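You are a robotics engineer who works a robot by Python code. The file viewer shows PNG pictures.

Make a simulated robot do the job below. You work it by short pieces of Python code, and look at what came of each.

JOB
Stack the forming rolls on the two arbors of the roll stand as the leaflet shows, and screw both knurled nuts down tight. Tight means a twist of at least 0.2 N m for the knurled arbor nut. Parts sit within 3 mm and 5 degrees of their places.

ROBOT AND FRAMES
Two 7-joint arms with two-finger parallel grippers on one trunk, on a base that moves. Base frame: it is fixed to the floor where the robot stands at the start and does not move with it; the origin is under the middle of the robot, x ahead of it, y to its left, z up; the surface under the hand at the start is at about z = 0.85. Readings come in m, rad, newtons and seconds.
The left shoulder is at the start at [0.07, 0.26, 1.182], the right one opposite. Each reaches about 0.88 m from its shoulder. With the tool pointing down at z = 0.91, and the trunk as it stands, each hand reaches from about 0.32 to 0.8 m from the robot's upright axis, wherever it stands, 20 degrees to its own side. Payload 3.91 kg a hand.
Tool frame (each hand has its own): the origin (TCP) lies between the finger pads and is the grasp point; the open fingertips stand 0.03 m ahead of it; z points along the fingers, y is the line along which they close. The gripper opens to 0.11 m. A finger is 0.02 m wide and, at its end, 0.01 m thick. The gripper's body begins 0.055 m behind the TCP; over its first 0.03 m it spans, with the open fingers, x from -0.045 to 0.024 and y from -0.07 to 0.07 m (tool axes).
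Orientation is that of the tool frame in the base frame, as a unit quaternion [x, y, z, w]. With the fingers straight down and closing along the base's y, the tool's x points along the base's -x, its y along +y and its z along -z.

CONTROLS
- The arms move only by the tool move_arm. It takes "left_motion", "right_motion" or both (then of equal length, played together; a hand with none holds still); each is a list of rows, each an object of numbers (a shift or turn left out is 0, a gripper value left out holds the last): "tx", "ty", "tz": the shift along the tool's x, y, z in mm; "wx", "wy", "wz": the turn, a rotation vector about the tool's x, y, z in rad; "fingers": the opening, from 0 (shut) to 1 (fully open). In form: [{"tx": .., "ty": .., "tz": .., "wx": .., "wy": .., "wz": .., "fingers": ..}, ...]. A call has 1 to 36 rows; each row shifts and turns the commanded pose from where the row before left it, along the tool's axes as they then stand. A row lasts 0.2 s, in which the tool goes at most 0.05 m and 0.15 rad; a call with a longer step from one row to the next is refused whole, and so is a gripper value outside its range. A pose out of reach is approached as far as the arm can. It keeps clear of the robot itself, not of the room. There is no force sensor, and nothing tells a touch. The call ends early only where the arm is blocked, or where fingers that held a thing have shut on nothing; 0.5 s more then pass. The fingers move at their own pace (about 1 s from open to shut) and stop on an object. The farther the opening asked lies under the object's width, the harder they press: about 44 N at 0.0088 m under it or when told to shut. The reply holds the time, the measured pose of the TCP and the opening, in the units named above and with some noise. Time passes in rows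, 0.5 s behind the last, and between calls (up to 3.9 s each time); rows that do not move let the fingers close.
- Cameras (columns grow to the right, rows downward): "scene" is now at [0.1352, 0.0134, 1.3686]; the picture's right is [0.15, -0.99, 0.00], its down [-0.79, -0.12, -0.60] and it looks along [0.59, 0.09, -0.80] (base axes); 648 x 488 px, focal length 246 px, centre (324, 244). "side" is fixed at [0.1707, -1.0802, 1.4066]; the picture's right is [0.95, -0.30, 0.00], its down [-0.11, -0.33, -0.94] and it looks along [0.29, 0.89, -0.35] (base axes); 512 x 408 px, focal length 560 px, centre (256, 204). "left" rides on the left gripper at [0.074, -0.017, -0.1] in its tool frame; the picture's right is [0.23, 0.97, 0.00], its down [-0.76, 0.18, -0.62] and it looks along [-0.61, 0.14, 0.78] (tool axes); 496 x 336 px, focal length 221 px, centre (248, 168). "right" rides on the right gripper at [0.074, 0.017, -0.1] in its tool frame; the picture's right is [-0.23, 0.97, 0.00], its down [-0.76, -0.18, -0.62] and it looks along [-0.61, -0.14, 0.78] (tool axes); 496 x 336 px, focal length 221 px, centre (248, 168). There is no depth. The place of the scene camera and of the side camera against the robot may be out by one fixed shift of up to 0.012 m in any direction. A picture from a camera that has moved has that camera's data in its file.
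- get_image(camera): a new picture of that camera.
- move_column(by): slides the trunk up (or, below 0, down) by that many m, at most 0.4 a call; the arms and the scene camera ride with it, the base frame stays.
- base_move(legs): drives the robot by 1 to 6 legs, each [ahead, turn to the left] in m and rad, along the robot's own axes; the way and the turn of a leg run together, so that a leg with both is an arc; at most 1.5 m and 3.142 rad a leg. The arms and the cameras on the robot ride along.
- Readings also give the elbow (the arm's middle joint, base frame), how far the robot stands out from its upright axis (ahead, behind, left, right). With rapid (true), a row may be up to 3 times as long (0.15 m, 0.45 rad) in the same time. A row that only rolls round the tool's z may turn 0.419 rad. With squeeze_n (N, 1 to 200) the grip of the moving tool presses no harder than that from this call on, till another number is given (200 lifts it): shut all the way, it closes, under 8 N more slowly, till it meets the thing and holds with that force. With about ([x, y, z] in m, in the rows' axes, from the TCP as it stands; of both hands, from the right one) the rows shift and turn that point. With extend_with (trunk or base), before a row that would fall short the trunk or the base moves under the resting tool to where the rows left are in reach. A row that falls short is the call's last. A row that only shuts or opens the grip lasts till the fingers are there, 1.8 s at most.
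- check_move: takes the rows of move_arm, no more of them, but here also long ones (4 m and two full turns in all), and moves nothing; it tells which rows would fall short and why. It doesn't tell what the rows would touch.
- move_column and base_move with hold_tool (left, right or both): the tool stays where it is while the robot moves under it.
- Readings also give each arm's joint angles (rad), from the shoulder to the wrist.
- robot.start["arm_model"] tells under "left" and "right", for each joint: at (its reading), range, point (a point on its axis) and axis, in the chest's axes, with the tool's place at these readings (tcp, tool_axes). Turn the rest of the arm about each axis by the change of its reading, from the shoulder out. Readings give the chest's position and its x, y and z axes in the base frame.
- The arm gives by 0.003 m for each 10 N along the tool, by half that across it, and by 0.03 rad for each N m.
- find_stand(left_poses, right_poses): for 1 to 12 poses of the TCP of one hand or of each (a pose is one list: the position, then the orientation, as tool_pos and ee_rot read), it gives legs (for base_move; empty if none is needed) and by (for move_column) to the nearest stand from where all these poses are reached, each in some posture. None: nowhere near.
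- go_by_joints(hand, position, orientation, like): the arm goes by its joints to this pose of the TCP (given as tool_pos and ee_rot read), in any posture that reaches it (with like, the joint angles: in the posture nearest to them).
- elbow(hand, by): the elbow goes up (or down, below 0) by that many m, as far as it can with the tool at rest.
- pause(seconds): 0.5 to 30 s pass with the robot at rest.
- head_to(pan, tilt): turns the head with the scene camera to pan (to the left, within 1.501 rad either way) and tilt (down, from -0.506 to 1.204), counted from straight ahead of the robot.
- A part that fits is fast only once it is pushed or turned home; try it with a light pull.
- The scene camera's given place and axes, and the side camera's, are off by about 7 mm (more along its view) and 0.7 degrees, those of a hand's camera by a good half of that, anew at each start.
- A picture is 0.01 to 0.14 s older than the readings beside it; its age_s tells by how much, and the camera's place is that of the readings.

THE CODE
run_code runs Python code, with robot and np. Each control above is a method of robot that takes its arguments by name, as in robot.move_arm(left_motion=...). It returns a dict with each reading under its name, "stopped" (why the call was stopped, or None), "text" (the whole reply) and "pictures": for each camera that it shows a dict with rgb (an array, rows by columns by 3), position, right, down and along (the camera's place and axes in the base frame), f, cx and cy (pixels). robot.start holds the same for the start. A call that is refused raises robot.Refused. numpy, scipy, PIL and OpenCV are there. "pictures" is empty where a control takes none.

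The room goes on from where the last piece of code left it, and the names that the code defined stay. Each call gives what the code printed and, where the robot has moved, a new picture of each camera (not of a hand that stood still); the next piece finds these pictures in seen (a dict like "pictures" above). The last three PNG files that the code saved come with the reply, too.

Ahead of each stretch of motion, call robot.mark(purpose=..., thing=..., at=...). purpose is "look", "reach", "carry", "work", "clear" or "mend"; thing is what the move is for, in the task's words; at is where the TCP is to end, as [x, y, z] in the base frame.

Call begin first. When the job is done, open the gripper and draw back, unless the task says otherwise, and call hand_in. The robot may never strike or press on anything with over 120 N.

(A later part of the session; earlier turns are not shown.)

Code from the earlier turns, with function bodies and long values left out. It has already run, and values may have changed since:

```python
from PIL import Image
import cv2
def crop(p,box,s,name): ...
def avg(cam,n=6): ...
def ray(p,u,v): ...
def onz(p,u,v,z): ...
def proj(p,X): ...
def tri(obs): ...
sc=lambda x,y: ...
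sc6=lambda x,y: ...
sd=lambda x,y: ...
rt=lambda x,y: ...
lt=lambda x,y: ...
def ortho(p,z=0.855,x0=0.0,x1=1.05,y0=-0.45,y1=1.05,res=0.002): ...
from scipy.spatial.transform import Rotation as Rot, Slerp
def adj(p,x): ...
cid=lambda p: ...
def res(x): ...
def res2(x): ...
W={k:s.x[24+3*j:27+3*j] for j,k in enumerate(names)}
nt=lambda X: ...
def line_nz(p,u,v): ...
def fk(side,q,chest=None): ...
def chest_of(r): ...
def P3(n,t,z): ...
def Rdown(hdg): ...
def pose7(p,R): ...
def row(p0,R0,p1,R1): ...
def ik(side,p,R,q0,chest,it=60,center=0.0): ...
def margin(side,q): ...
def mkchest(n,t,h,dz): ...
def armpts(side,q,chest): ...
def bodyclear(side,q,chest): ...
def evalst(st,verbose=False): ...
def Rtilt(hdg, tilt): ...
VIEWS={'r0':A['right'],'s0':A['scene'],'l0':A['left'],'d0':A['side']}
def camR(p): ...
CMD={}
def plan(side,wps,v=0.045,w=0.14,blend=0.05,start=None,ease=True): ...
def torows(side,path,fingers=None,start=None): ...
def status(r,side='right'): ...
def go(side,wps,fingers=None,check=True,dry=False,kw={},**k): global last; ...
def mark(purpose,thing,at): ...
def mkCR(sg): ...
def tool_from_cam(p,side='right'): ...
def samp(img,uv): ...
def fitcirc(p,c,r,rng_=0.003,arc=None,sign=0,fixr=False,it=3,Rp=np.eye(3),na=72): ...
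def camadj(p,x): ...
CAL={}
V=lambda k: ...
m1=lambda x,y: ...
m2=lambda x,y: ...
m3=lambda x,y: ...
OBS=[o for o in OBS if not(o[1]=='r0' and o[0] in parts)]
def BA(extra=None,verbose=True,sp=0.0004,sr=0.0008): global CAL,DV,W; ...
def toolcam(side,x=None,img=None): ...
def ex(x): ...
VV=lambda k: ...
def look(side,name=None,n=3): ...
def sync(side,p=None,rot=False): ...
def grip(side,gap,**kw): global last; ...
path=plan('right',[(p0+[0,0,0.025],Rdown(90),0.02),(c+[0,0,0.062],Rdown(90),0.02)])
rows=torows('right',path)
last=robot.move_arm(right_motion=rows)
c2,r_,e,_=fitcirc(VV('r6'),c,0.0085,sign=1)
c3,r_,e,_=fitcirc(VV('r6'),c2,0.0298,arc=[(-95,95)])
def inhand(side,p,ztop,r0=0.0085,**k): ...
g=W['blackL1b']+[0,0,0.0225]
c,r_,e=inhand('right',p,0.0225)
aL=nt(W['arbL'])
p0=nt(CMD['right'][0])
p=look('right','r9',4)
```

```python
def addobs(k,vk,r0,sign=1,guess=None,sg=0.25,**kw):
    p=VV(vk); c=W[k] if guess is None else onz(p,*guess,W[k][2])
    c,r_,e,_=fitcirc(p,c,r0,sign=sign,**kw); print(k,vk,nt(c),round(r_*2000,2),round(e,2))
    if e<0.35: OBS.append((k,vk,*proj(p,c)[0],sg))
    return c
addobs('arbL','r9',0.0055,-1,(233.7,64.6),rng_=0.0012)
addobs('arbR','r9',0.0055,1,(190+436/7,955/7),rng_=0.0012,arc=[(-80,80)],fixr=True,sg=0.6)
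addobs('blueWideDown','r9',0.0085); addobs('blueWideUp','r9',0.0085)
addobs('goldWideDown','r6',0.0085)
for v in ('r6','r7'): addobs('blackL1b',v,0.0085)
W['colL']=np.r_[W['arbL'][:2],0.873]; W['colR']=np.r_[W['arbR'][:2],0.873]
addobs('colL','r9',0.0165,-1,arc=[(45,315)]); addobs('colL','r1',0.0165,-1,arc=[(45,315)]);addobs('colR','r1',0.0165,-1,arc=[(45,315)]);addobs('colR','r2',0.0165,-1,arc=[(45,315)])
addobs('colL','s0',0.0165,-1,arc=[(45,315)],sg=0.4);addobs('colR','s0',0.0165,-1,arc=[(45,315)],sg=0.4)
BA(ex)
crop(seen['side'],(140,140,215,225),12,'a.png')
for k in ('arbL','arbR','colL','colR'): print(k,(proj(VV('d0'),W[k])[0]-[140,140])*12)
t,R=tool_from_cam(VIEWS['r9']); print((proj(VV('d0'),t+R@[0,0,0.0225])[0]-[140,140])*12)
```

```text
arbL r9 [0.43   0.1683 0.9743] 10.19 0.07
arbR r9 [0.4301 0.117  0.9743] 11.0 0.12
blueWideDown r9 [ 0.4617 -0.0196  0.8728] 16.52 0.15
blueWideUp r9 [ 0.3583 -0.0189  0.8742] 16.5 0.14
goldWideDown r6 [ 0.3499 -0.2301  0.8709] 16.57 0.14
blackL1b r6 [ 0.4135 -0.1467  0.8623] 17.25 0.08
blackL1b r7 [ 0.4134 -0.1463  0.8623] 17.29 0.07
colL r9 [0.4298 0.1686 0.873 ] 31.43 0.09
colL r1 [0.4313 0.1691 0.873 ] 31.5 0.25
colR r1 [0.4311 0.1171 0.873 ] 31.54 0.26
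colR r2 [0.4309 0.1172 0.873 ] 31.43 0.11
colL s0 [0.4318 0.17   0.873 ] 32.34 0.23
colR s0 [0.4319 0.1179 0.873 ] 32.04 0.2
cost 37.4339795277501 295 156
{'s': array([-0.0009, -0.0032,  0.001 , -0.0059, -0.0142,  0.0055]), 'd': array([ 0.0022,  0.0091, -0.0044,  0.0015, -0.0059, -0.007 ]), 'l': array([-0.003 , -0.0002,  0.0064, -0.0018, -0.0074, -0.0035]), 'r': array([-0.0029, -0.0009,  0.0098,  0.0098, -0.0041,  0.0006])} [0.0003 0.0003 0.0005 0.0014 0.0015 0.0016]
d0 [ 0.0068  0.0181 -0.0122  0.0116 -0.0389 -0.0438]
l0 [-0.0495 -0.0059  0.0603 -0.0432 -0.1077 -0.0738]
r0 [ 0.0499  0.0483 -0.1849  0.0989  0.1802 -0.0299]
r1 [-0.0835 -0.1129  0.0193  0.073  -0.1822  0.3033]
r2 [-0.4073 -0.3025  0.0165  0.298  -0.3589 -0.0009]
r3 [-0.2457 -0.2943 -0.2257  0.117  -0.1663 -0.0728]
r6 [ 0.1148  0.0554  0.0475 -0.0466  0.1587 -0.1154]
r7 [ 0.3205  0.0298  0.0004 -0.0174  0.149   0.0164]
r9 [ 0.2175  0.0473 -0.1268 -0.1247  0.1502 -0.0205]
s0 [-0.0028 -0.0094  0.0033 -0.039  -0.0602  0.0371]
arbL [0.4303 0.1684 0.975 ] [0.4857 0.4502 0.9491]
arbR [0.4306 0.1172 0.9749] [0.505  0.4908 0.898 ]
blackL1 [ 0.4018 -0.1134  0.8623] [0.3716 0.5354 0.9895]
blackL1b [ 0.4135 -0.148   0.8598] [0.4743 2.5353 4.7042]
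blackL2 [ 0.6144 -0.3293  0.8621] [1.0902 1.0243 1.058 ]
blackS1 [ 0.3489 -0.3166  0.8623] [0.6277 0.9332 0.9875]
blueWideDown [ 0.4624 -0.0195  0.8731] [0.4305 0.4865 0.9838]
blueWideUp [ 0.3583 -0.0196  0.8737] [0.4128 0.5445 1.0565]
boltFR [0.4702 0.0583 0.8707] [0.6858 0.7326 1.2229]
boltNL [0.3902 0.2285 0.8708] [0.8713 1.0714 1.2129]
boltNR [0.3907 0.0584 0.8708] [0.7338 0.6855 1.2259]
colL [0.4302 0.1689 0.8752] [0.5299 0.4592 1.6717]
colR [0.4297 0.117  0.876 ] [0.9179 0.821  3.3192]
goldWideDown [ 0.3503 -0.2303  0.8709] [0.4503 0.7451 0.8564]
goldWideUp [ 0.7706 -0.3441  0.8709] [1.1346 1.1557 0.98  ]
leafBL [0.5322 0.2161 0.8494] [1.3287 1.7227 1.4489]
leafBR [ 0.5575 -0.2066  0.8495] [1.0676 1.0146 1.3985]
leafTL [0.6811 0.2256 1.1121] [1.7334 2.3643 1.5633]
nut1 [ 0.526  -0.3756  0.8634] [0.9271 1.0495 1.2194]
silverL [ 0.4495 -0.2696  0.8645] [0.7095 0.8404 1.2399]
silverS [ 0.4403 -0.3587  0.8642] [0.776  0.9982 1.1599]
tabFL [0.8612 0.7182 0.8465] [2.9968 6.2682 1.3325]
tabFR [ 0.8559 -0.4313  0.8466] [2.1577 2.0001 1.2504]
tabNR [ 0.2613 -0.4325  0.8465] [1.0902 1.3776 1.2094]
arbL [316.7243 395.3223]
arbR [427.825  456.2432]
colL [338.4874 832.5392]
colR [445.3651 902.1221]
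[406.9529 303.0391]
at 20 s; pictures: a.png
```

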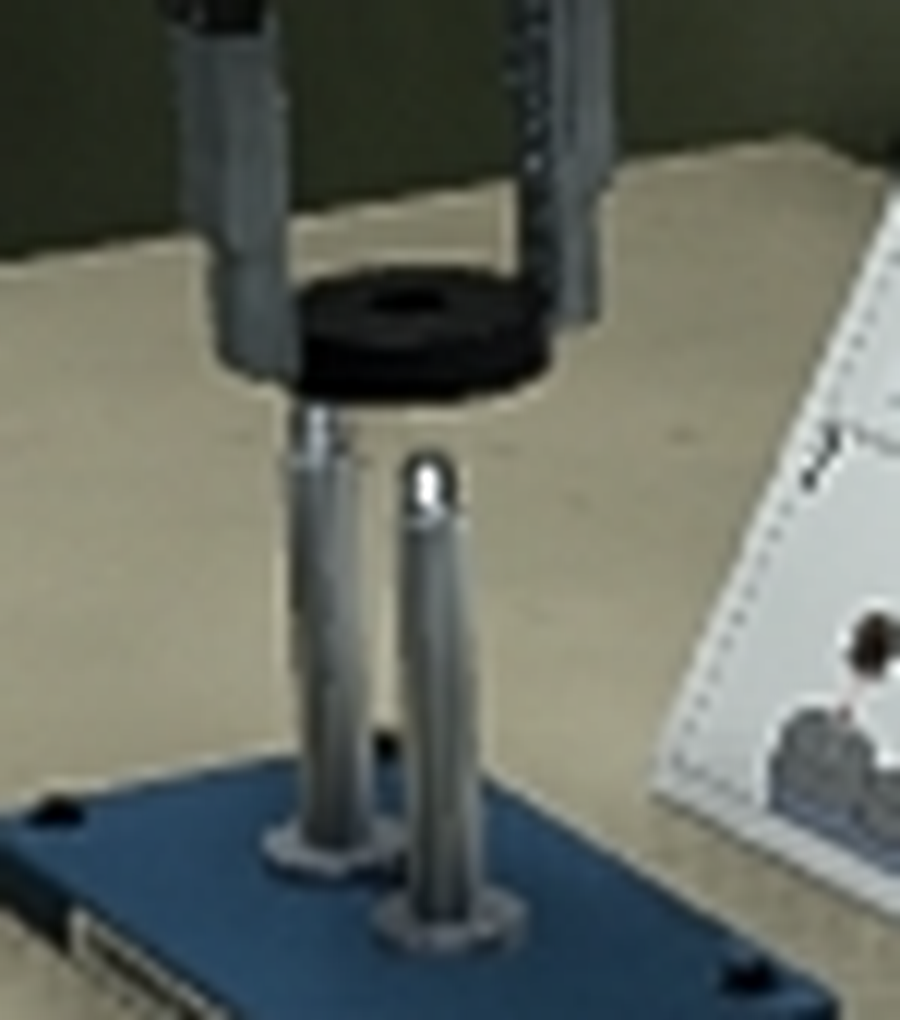

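```python
tc=toolcam('right')
col=VIEWS['r8']['rgb'][200:240,248].astype(float).sum(1); v=200+np.argmin(np.diff(col))+1
o,d=ray(tc,248.5,v); print(v,[o+d*(x-o[0])/d[0] for x in (0.02,0.024)])
OBS=[o for o in OBS if o[0]!='blackL1b']
ARB={'L':P3(0.4301,0.1685,0.975),'R':P3(0.4302,0.1171,0.975)}
t,R=sync('right',VIEWS['r9'])
c,_,_=inhand('right',VIEWS['r9'],0.0225); print(c)
Rn=Rdown(90); tgt=ARB['L']-R@c
go('right',[(tgt+[0,0,0.022],Rn,0.02),(tgt+[0,0,0.016],Rn,0.006)])
p=look('right','r10'); sync('right',p)
print((proj(VV('r10'),ARB['L'])[0]-[225,115])*14)
crop(p,(225,115,285,170),14,'a.png')
```

```text
225 [array([ 0.02  ,  0.0016, -0.0524]), array([ 0.024 ,  0.0025, -0.0555])]
sync: at [0.4332 0.1288 1.0272] err mm [ 1.8 -0.   2.2] rot [ 0.0001 -0.      0.0006]
[-0.0006 -0.      0.0225]
stopped None | nt [0.431  0.171  1.0124] cmd [0.4301 0.1691 1.0135] gap 0.0594 q [ 1.51 -0.1  -1.96  1.38 -1.18  0.01 -1.32] chestz 1.4008
sync: at [0.4298 0.1682 1.0125] err mm [-0.3 -0.9 -1. ] rot [-0.0015  0.0008 -0.    ]
[399.3696 236.8247]
at 21 s; pictures: scene, right, side, a.png
```

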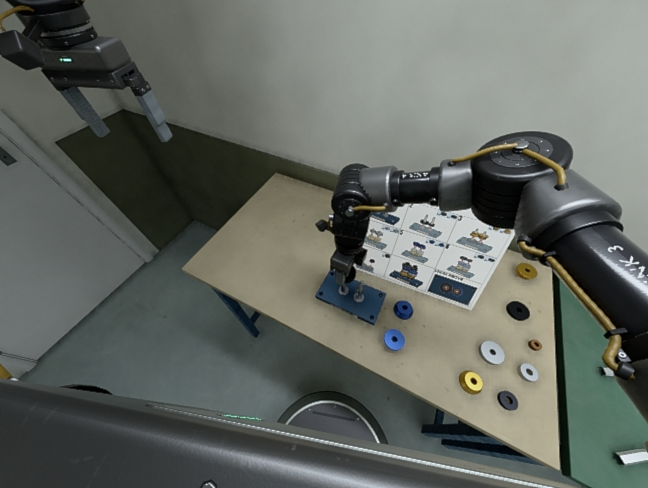

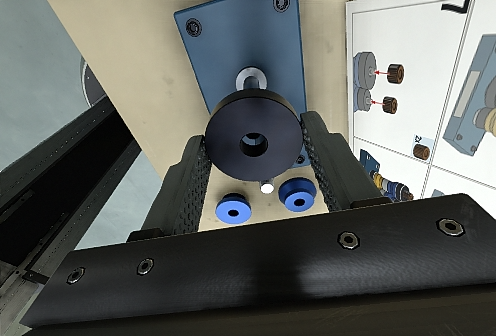

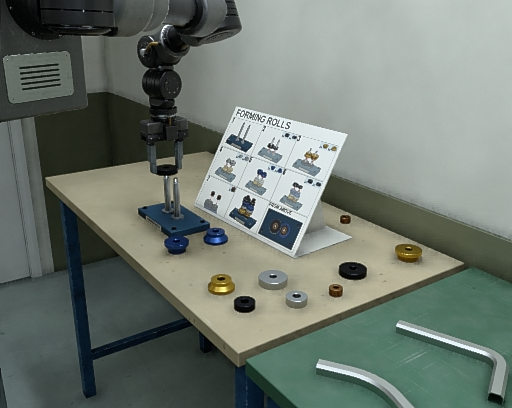

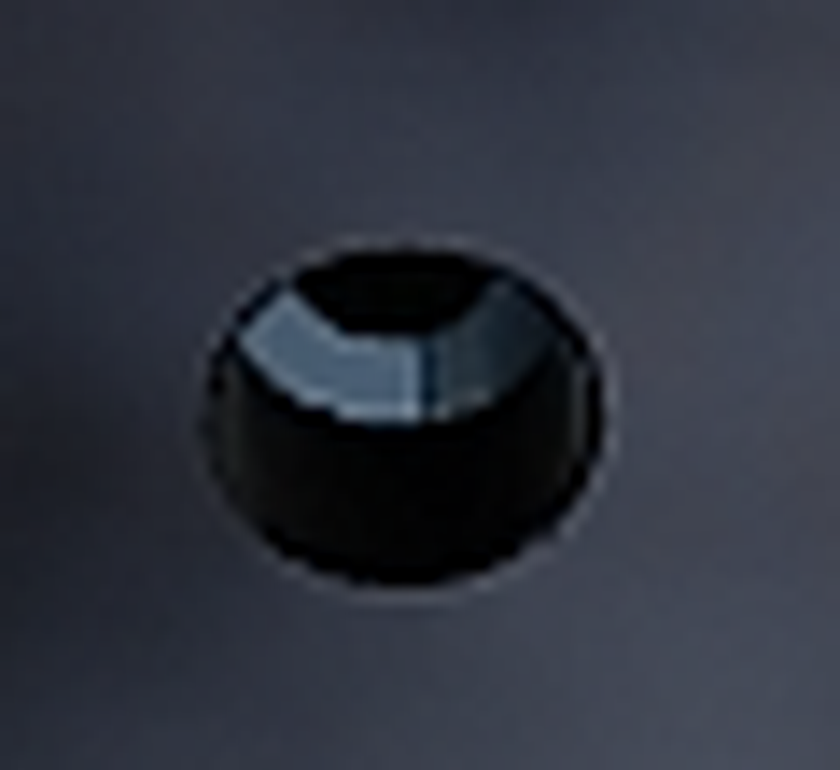

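```python
addobs('arbR','r10',0.0051,-1,(267,187),rng_=0.0015)
addobs('blueWideDown','r10',0.0085); addobs('blueWideUp','r10',0.0085)
addobs('colL','r10',0.0157,-1,arc=[(90,270)],fixr=True)
OBS.append(('boltNL','r10',194,27.5,0.5))
BA(ex,verbose=False); print([nt(W[k]) for k in ('arbL','arbR','colL','colR')],CAL['r'])
go('right',[(tgt+[0,0,0.012],Rn,0.006),(tgt+[0,0,-0.006],Rn,0.006)])
p=look('right','r11'); t,R=tool_from_cam(p); print('err',nt(t-CMD['right'][0])*1000,Rot.from_matrix(Rn.T@R).as_rotvec())
tc=toolcam('right',img=p['rgb']); print(fitcirc(tc,c,0.0298,arc=[(-60,60)],fixr=True)[:3],fitcirc(toolcam('right',img=VIEWS['r8']['rgb']),c,0.0298,arc=[(-60,60)],fixr=True)[:3])
crop(p,(195,85,315,195),8,'a.png')
```

```text
arbR r10 [0.4298 0.1159 0.9749] 10.26 0.11
blueWideDown r10 [ 0.4616 -0.0197  0.8731] 16.35 0.14
blueWideUp r10 [ 0.358  -0.0195  0.8737] 16.33 0.22
colL r10 [0.4297 0.1688 0.8752] 31.4 0.07
[array([0.4302, 0.1685, 0.9757]), array([0.4302, 0.117 , 0.9757]), array([0.43  , 0.1689, 0.8753]), array([0.4294, 0.1169, 0.8765])] [-0.003  -0.0009  0.0098  0.0097 -0.0035 -0.    ]
stopped None | nt [0.4302 0.1712 0.991 ] cmd [0.4301 0.1691 0.9915] gap 0.0594 q [ 1.47 -0.12 -1.98  1.34 -1.16 -0.   -1.35] chestz 1.4008
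err [ 0.561   1.0856 -1.1625] [-0.0003  0.0008  0.0009]
(array([-0.0002,  0.0001,  0.0225]), 0.0298, 0.17020520140293738) (array([-0.0003,  0.    ,  0.0225]), 0.0298, 0.09747562790360896)
at 23 s; pictures: scene, right, side, a.png
```

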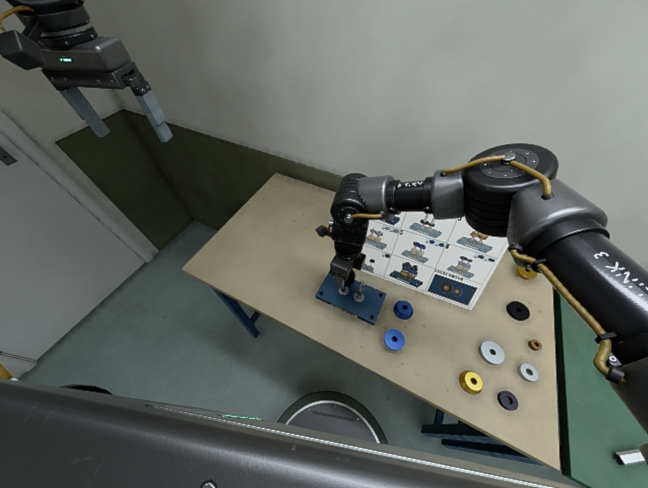

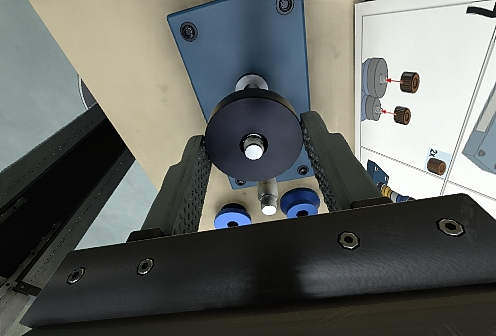

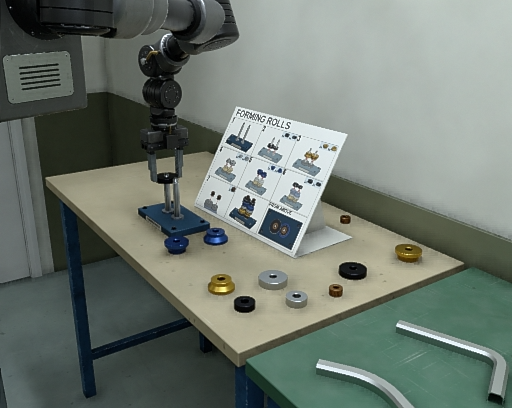

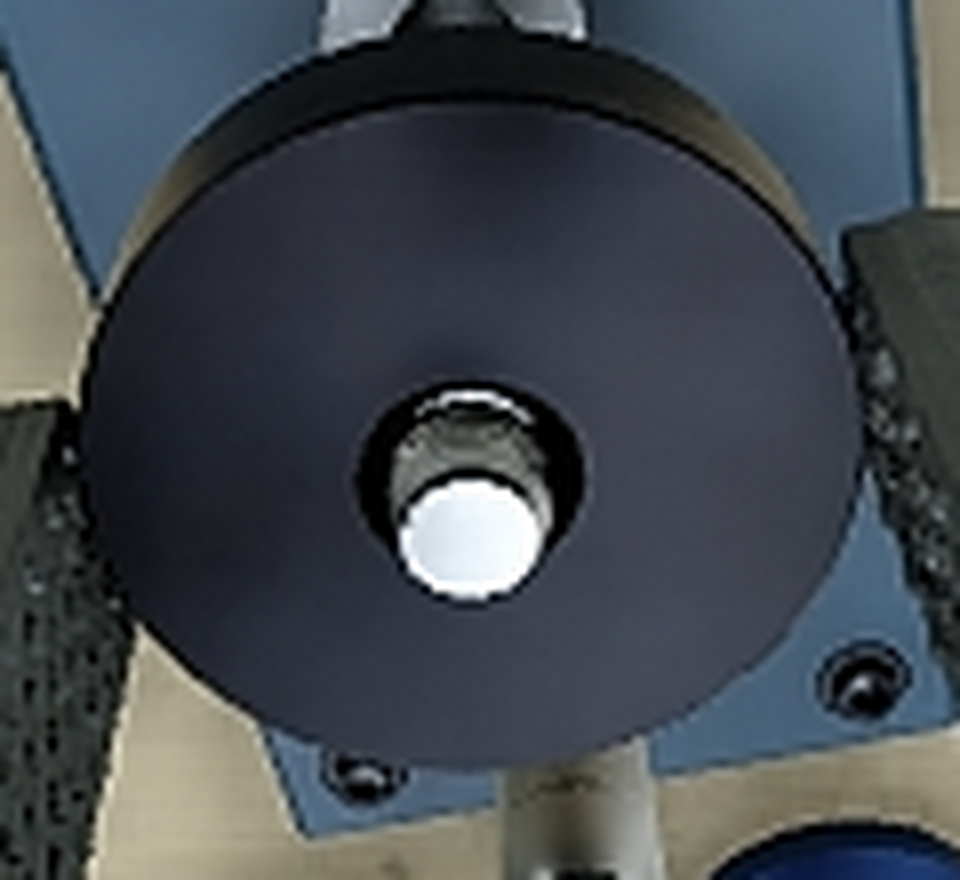

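```python
addobs('arbL','r11',0.0051,-1,(195+469/8,85+539/8),rng_=0.0012); addobs('arbR','r11',0.0051,-1,(269,210),rng_=0.0015)
CMD['right'][0]=CMD['right'][0]+(t-CMD['right'][0])*0.7
go('right',[(np.r_[tgt[:2],0.9255],Rn,0.018)])
p=look('right','r12'); t,R=tool_from_cam(p); print('err',nt(t-CMD['right'][0])*1000,Rot.from_matrix(Rn.T@R).as_rotvec())
tc=toolcam('right',img=p['rgb']); print(fitcirc(tc,c,0.0298,arc=[(-80,-30),(30,80)],fixr=True)[:3])
crop(look('side',n=1),(130,130,230,240),9,'a.png')
```

```text
arbL r11 [0.4305 0.1696 0.9757] 10.15 0.1
arbR r11 [0.4305 0.1181 0.9757] 10.03 0.08
stopped None | nt [0.4313 0.1717 0.9268] cmd [0.4301 0.1691 0.9255] gap 0.0594 q [ 1.35 -0.16 -2.06  1.18 -1.07 -0.03 -1.44] chestz 1.4008
err [-0.5381 -0.6571 -0.6075] [-0.0015 -0.0016  0.0011]
(array([-0.0004,  0.0001,  0.0225]), 0.0298, 0.22553494354797185)
at 25 s; pictures: scene, right, side, a.png
```

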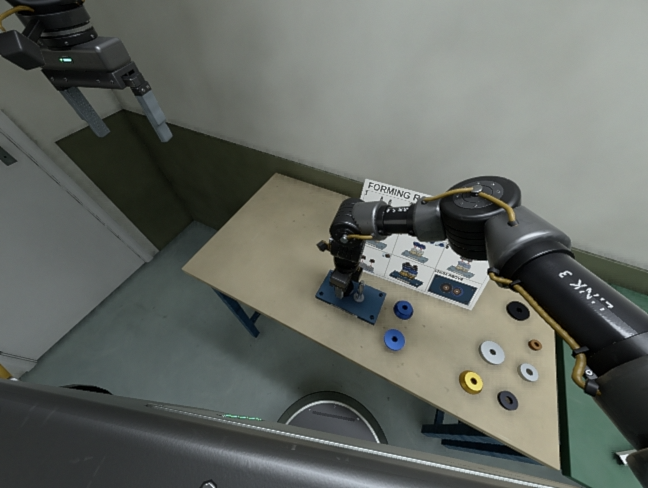

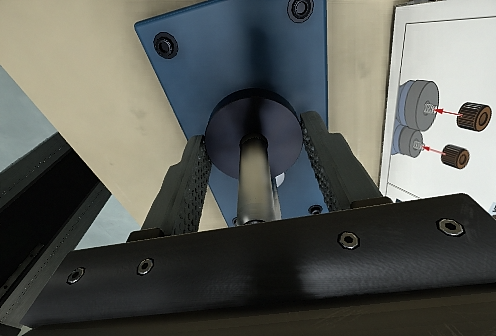

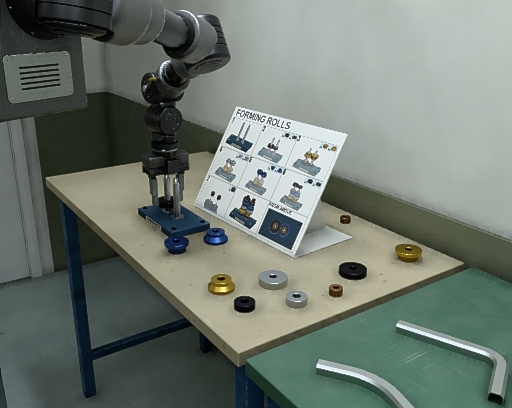

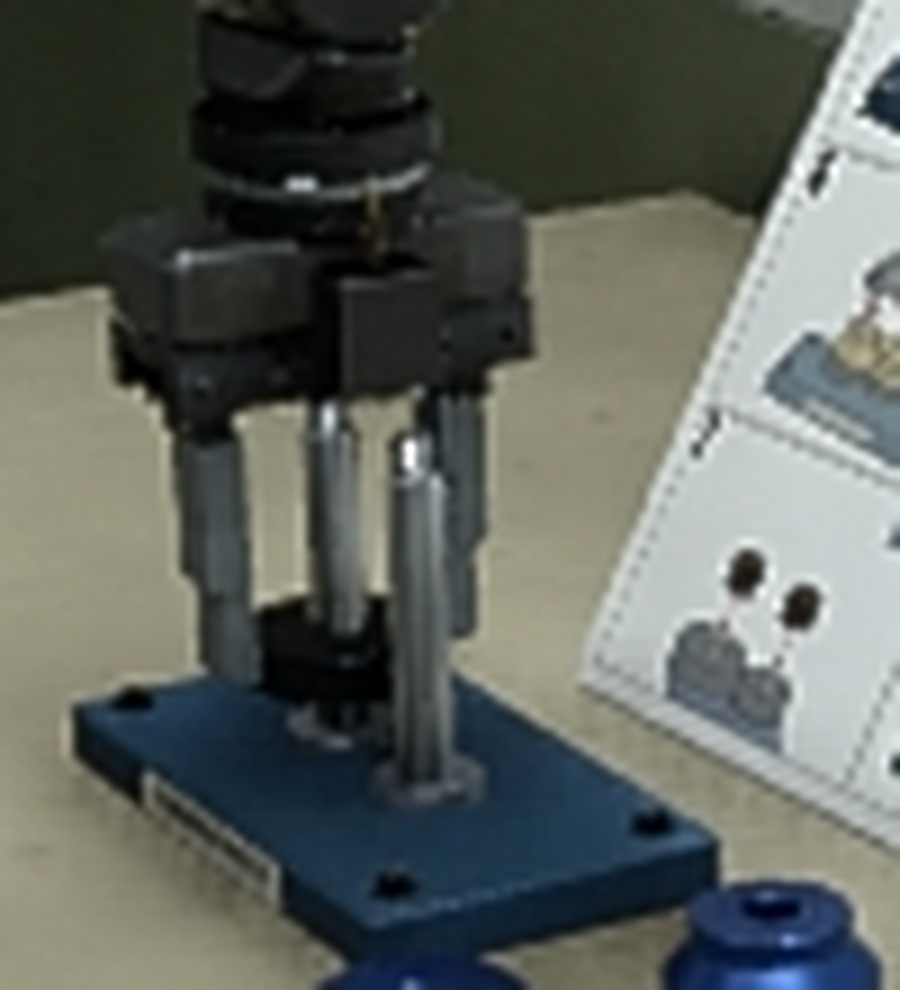

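```python
def rel(side,p,X,r0,sign=1,R=None,**kw):
    # circle near world point X, measured relative to the tool; returns world position as if the tool stood at CMD
    q=camadj(p,CAL[side[0]]); t,Rt=tool_from_cam(p,side)
    c,r_,e,_=fitcirc(q,X,r0,sign=sign,**kw)
    return c-t+CMD[side][0],c,r_,e
mark('clear','large black forming roll',P3(0.43,0.07,0.98))
grip('right',0.068)
p=look('right','r13'); q=camadj(p,CAL['r'])
for z in (0.884,0.886,0.888): print(z,nt(fitcirc(q,np.r_[ARB['L'][:2],z],0.0298,arc=[(-90,-35),(35,90)])[0]))
crop(p,(160,40,360,220),5,'a.png')
b=nt(W['blackS1'])
mark('reach','small black forming roll',W['blackS1']+[0,0,0.0225])
go('right',[(P3(0.4302,0.165,0.95),Rn,0.025),(P3(0.428,0.06,0.985),Rn),(P3(b[0]+0.005,b[1]+0.03,0.95),Rn),(P3(b[0],b[1],0.92),Rn,0.03)])
p=look('right','r14'); X,c,r_,e=rel('right',p,W['blackS1'],0.0085); print(nt(X),nt(c),r_,e)
crop(look('side',n=1),(130,160,230,240),9,'b.png')
```

```text
stopped None | nt [0.4315 0.1721 0.9265] cmd [0.4301 0.1691 0.9255] gap 0.0685 q [ 1.35 -0.16 -2.06  1.18 -1.07 -0.03 -1.45] chestz 1.4008
0.884 [0.4287 0.1663 0.884 ]
0.886 [0.4289 0.1673 0.886 ]
0.888 [0.4292 0.1684 0.888 ]
stopped None | nt [ 0.3491 -0.3119  0.9182] cmd [ 0.3491 -0.3166  0.92  ] gap 0.0685 q [ 1.18  1.21 -2.12  2.15 -0.8  -0.58 -2.08] chestz 1.4009
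[ 0.3491 -0.3198  0.863 ] [ 0.3484 -0.3178  0.8624] 0.008716916656443103 0.07345191426888845
at 29 s; pictures: scene, right, side, a.png, b.png
```

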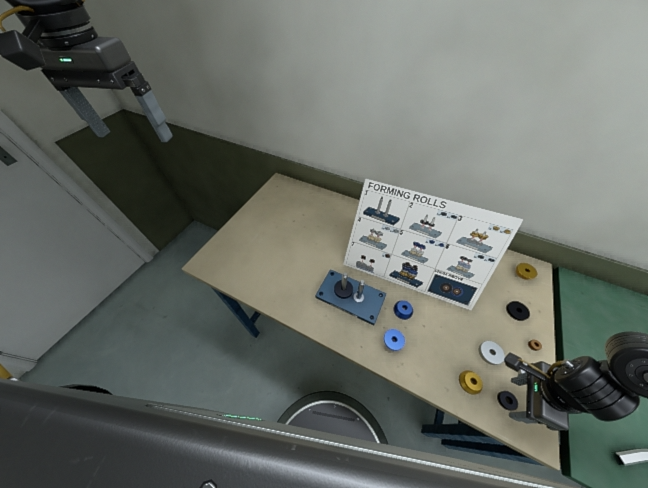

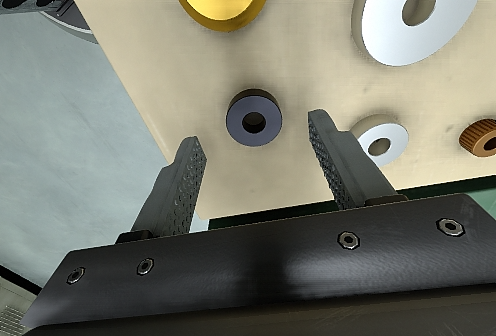

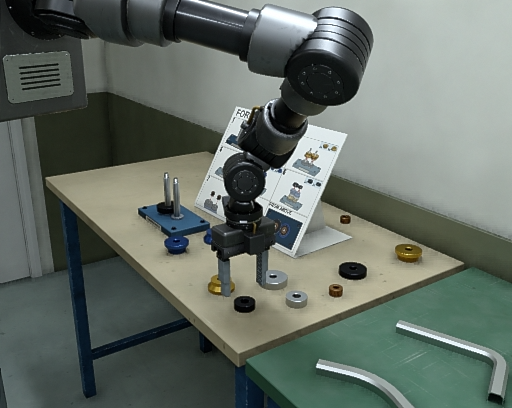

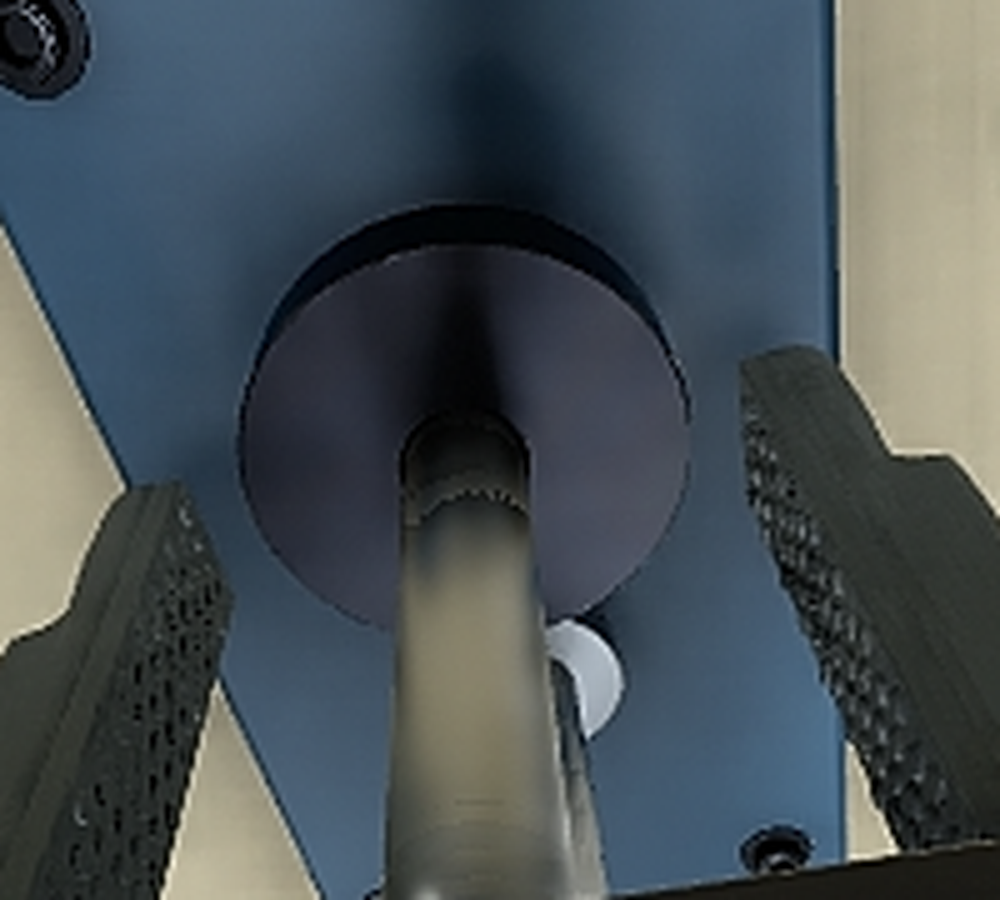

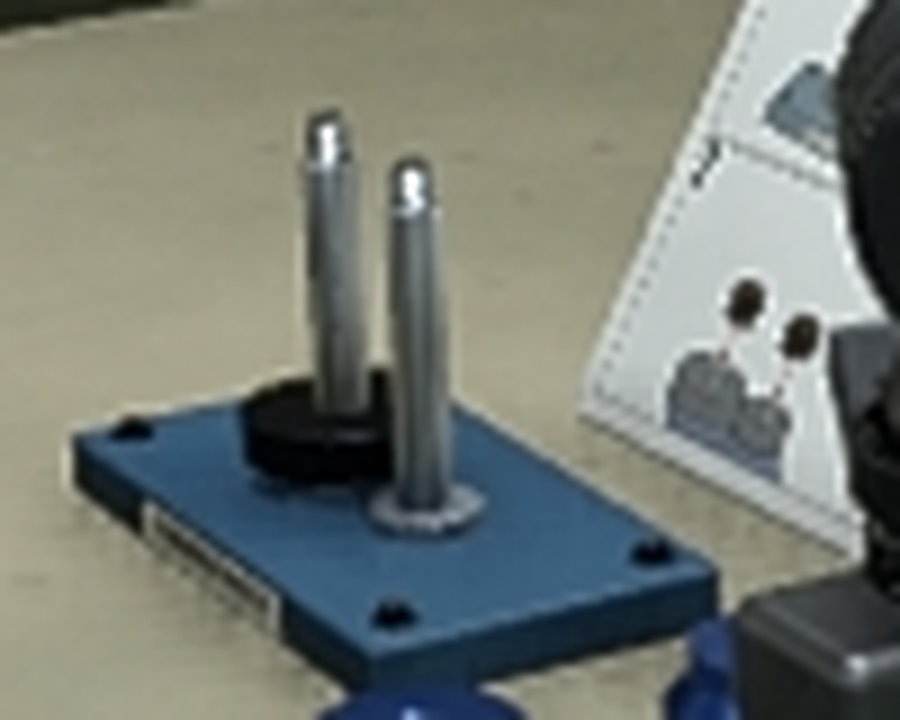

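```python
def pick(side,X,R,depth,thing,opening=None,r0=0.0085,sq=40,name=None,sign=1):
    zt_=0.03-depth; g=X-R[:,2]*zt_
    mark('reach',thing,g)
    go(side,[(g,R,0.022)],fingers=opening)
    p=look(side,name); print('err',nt(tool_from_cam(p,side)[0]-g)*1000)
    c,r_,e=inhand(side,p,zt_,r0); print('before',c,r_,e)
    if not(np.hypot(*c[:2])<0.004 and e<0.3 and abs(r_-r0)<0.001): raise RuntimeError('part not between the fingers')
    r=grip(side,0.0,squeeze_n=sq)
    p=look(side); c,r_,e=inhand(side,p,zt_,r0); print('after',c,r_,e)
    if r[side+'_finger_gap']<0.02: raise RuntimeError('no grip')
    return c,p
def tiprel(p,k,side='right',guess=None):
    X=ARB[k] if guess is None else guess
    X,c,r_,e=rel(side,p,X,0.0051,sign=-1,rng_=0.003,fixr=True)
    X,c,r_,e=rel(side,p,c,0.0051,sign=-1,rng_=0.001)
    print('tip',k,'in cmd frame',nt(X),'by reading',nt(c),round(r_*2000,2),round(e,2)); return X,e,r_
ARB={'L':P3(0.4301,0.1685,0.9757),'R':P3(0.4301,0.1170,0.9757)}
cin,pin=pick('right',X,Rn,0.007,'small black forming roll',0.062,name='r15')
p0=nt(CMD['right'][0]); tgt=ARB['R']-Rn@cin
mark('carry','small black forming roll',np.r_[tgt[:2],0.9255])
go('right',[(P3(p0[0]+0.003,p0[1]+0.005,p0[2]+0.04),Rn,0.03),(P3(0.43,0.04,1.025),Rn),(tgt+[0,0,0.026],Rn,0.035),(tgt+[0,0,0.018],Rn,0.01)])
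p=look('right','r16'); print(inhand('right',p,0.023)); XL,_,_=tiprel(p,'L')
crop(p,(190,0,330,190),5,'a.png')
```

```text
stopped None | nt [ 0.3485 -0.3152  0.8857] cmd [ 0.3491 -0.3198  0.886 ] gap 0.0622 q [ 1.09  1.17 -2.12  2.06 -0.69 -0.58 -2.16] chestz 1.4009
err [-0.3935  1.514   0.2457]
before [0.0013 0.0017 0.023 ] 0.008588404477646054 0.05609416511400279
stopped None | nt [ 0.3489 -0.3153  0.8856] cmd [ 0.3491 -0.3198  0.886 ] gap 0.0405 q [ 1.09  1.17 -2.12  2.06 -0.69 -0.58 -2.16] chestz 1.4009
after [ 0.0013 -0.      0.023 ] 0.008631497352928518 0.054311289595887664
stopped None | nt [0.4315 0.1178 1.0191] cmd [0.4301 0.1157 1.0167] gap 0.0405 q [ 1.53  0.04 -1.95  1.6  -1.19 -0.05 -1.27] chestz 1.4009
(array([ 0.0015, -0.    ,  0.023 ]), np.float64(0.008764903504705808), 0.10787070011216304)
tip L in cmd frame [0.4282 0.1692 0.9752] by reading [0.4303 0.1697 0.9757] 10.19 0.08
at 35 s; pictures: scene, right, side, a.png
```

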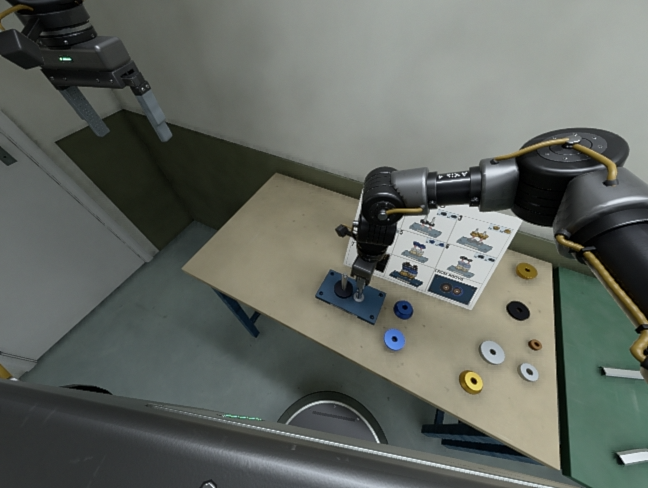

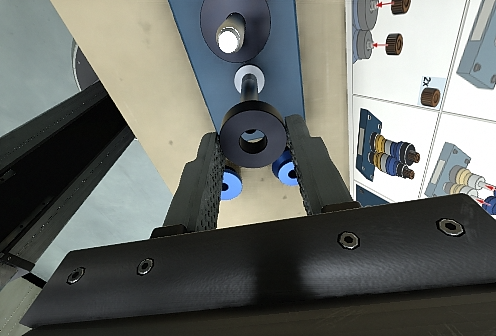

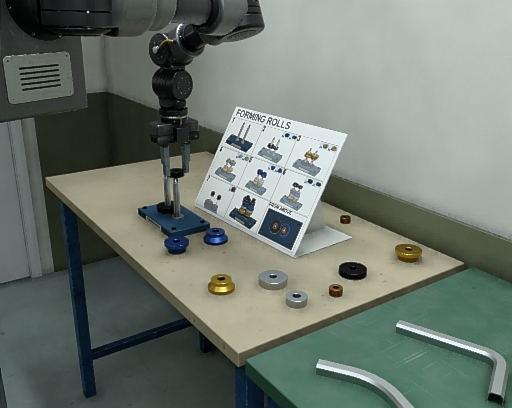

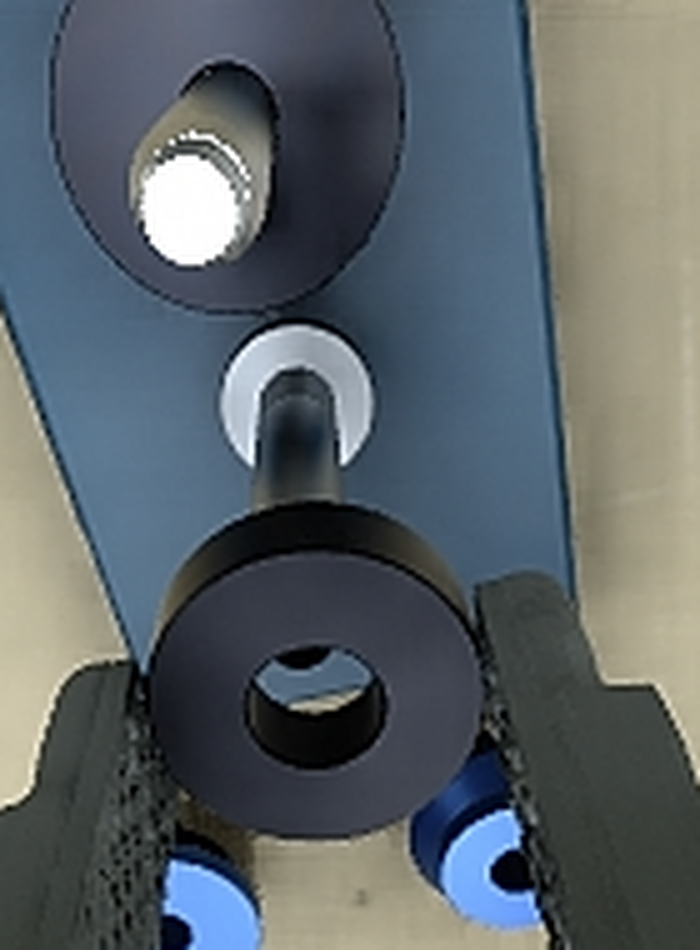

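```python
def ringpos(p,c,ro,side='right'):
    return fitcirc(toolcam(side,img=p['rgb']),c,ro,arc=[(-65,-35),(35,65),(125,235)],fixr=True,rng_=0.002)[0]
def heldshift(p1,p2,c,ro,side='right'):
    return np.linalg.norm(ringpos(p1,c,ro,side)-ringpos(p2,c,ro,side))
def lower(k,cin,ro,zend,pref,thick=0.012,R=None,side='right'):
    R=Rn if R is None else R
    tgt=ARB[k]-R@cin
    go(side,[(tgt+[0,0,thick],R,0.006),(tgt+[0,0,thick-0.019],R,0.008)])
    p=look(side); t,_=tool_from_cam(p,side); e=t-CMD[side][0]; sh=heldshift(pref,p,cin,ro,side); print('err',nt(e)*1000,'shift',sh*1000)
    crop(p,(195,85,315,195),6,'a.png')
    if e[2]>0.003 or sh>0.0015: raise RuntimeError('caught')
    go(side,[(np.r_[tgt[:2],zend],R,0.02)])
    p=look(side); t,_=tool_from_cam(p,side); e=t-CMD[side][0]; sh=heldshift(pref,p,cin,ro,side); print('err',nt(e)*1000,'shift',sh*1000)
    crop(p,(180,60,330,210),6,'b.png')
    if e[2]>0.004 or sh>0.002: raise RuntimeError('caught low')
CMD['right'][0]=CMD['right'][0]-(XL-ARB['L'])
cin=inhand('right',p,0.023)[0]
lower('R',cin,0.0205,0.9245,p)
mark('clear','small black forming roll',P3(0.43,0.04,0.97))
grip('right',0.056)
p=look('right','r17'); q=camadj(p,CAL['r']); print(nt(fitcirc(q,np.r_[ARB['R'][:2],0.8873],0.0205,arc=[(-90,-45),(45,90)])[0]))
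crop(p,(160,0,360,220),4,'c.png')
```

```text
stopped None | nt [0.4315 0.1186 0.9902] cmd [0.4301 0.1155 0.9917] gap 0.0405 q [ 1.48  0.03 -1.97  1.56 -1.16 -0.09 -1.3 ] chestz 1.4009
err [-1.1509  0.965  -0.3235] shift 0.3601521954265256
stopped None | nt [0.4311 0.1172 0.9235] cmd [0.4301 0.1155 0.9245] gap 0.0405 q [ 1.35 -0.   -2.04  1.4  -1.07 -0.14 -1.4 ] chestz 1.4011
err [-0.2857  1.1649 -0.7162] shift 0.46828884224705286
stopped None | nt [0.428  0.1175 0.9215] cmd [0.4301 0.1155 0.9245] gap 0.0557 q [ 1.35 -0.   -2.05  1.4  -1.07 -0.14 -1.4 ] chestz 1.4007
[0.4292 0.1166 0.8873]
at 38 s; pictures: scene, right, side, a.png, b.png, c.png
```

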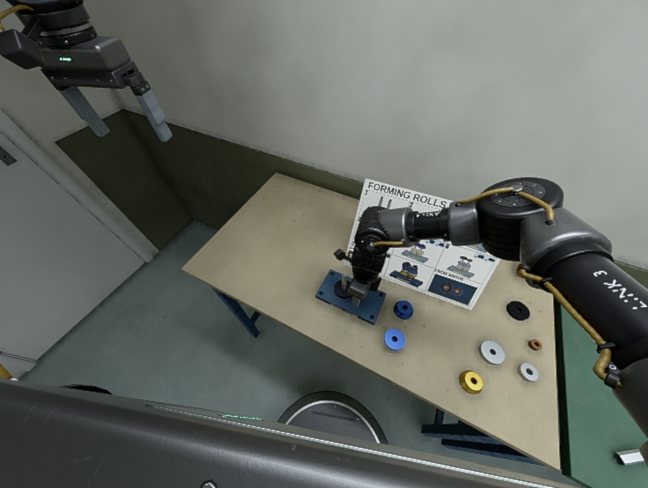

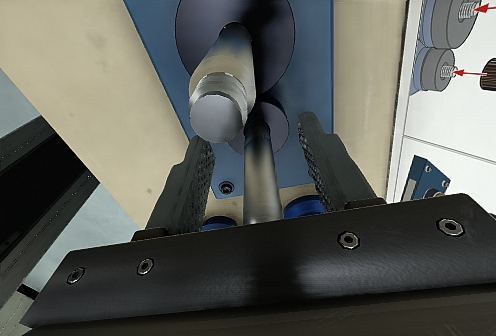

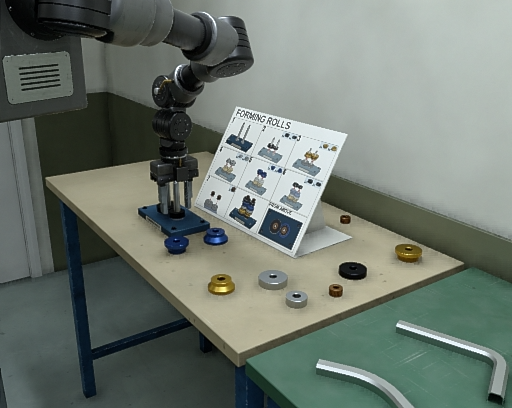

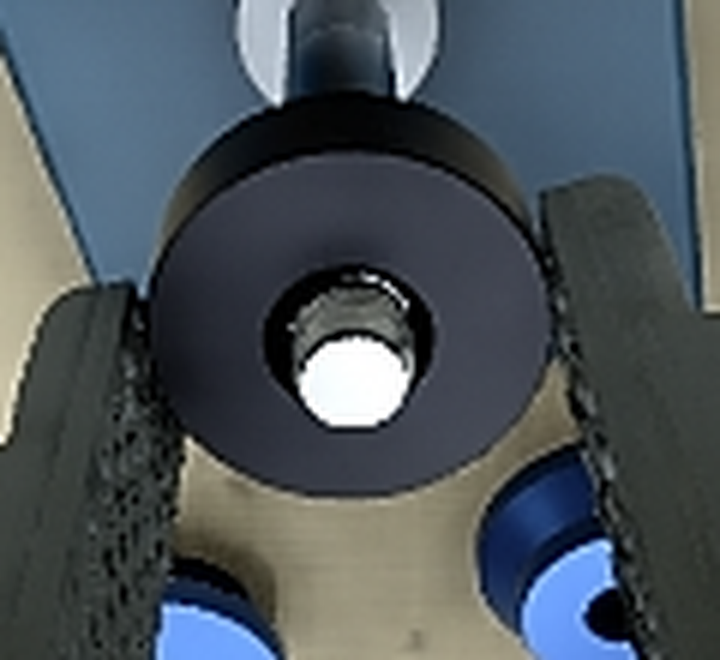

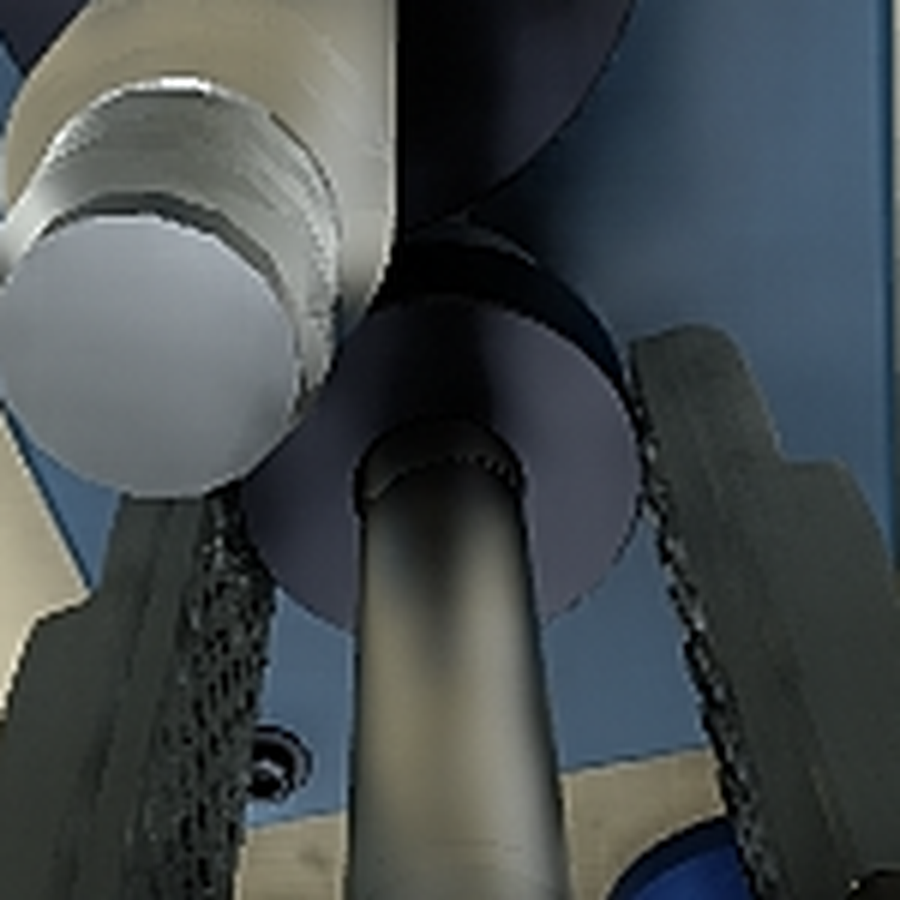

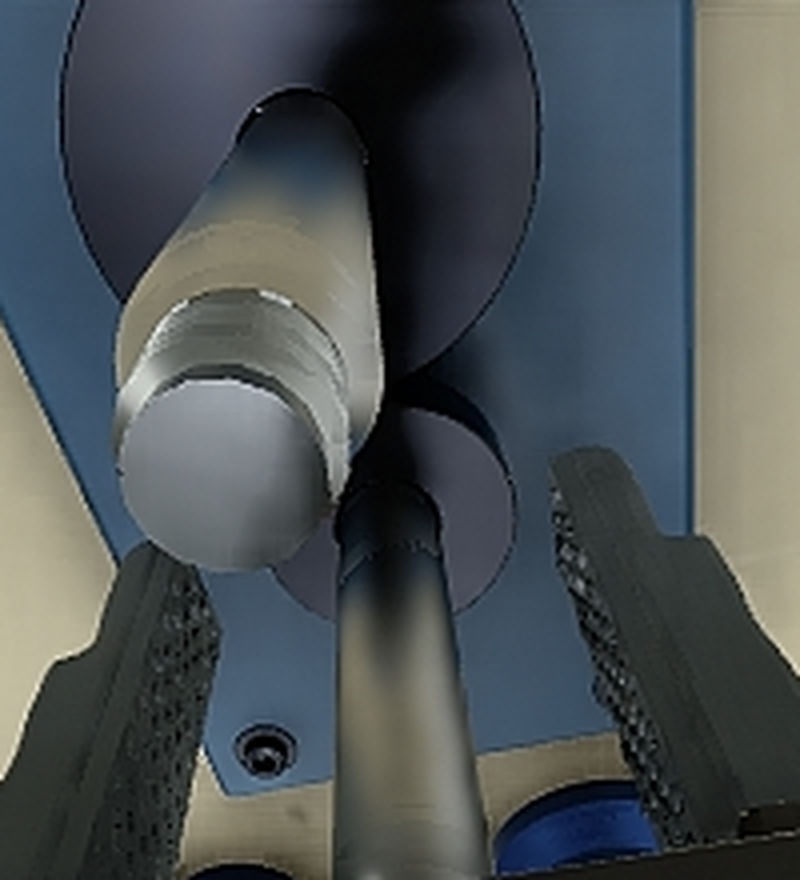

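```python
def profile_img(p,X,name,r=0.035,h=0.03,sc=25000):
    d=X-p['position']; d[2]=0; d/=np.linalg.norm(d)
    rs=np.arange(0,r,1/sc); hs=np.arange(-0.003,h,1/sc)
def front_edges(p,X,rad,hs):
    d=X-p['position']; d[2]=0; d/=np.linalg.norm(d)
    return proj(p,np.array([X-d*rad-[0,0,h] for h in hs]))
q=VV('r6'); Xg=fitcirc(q,W['goldWideDown'],0.0085,sign=1)[0]
im=cv2.resize(q['rgb'][170:240,175:250],None,fx=14,fy=14,interpolation=cv2.INTER_CUBIC)
for rad,hs,colr in [(0.0205,[0,0.004,0.006,0.008],(255,0,0)),(0.0295,[0.014,0.016,0.018,0.021],(0,0,255))]:
    for u in front_edges(q,Xg,rad,hs): cv2.circle(im,tuple(int(a) for a in (u-[175,170])*14),4,colr,-1)
Image.fromarray(im).save('a.png')
b=nt(W['goldWideDown'])
mark('reach','gold forming roll, wide end down',W['goldWideDown']+[0,0,0.0245])
go('right',[(P3(0.4301,0.113,0.945),Rn,0.025),(P3(0.428,0.04,0.965),Rn),(P3(b[0]+0.005,b[1]+0.03,0.95),Rn),(P3(b[0],b[1],0.927),Rn,0.03)],fingers=0.062)
p=look('right','r18'); X,c,r_,e=rel('right',p,W['goldWideDown'],0.0085); print(nt(X),nt(c),r_,e)
crop(p,(180,50,330,200),6,'b.png')
crop(look('side',n=1),(130,160,250,310),7,'c.png')
```

```text
stopped None | nt [ 0.3494 -0.2293  0.9245] cmd [ 0.3505 -0.2304  0.927 ] gap 0.0616 q [ 1.25  0.93 -2.15  2.2  -0.93 -0.63 -1.7 ] chestz 1.4023
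[ 0.3516 -0.2295  0.8735] [ 0.3489 -0.2306  0.871 ] 0.00847627862058346 0.07680967506314487
at 41 s; pictures: scene, right, side, a.png, b.png, c.png
```

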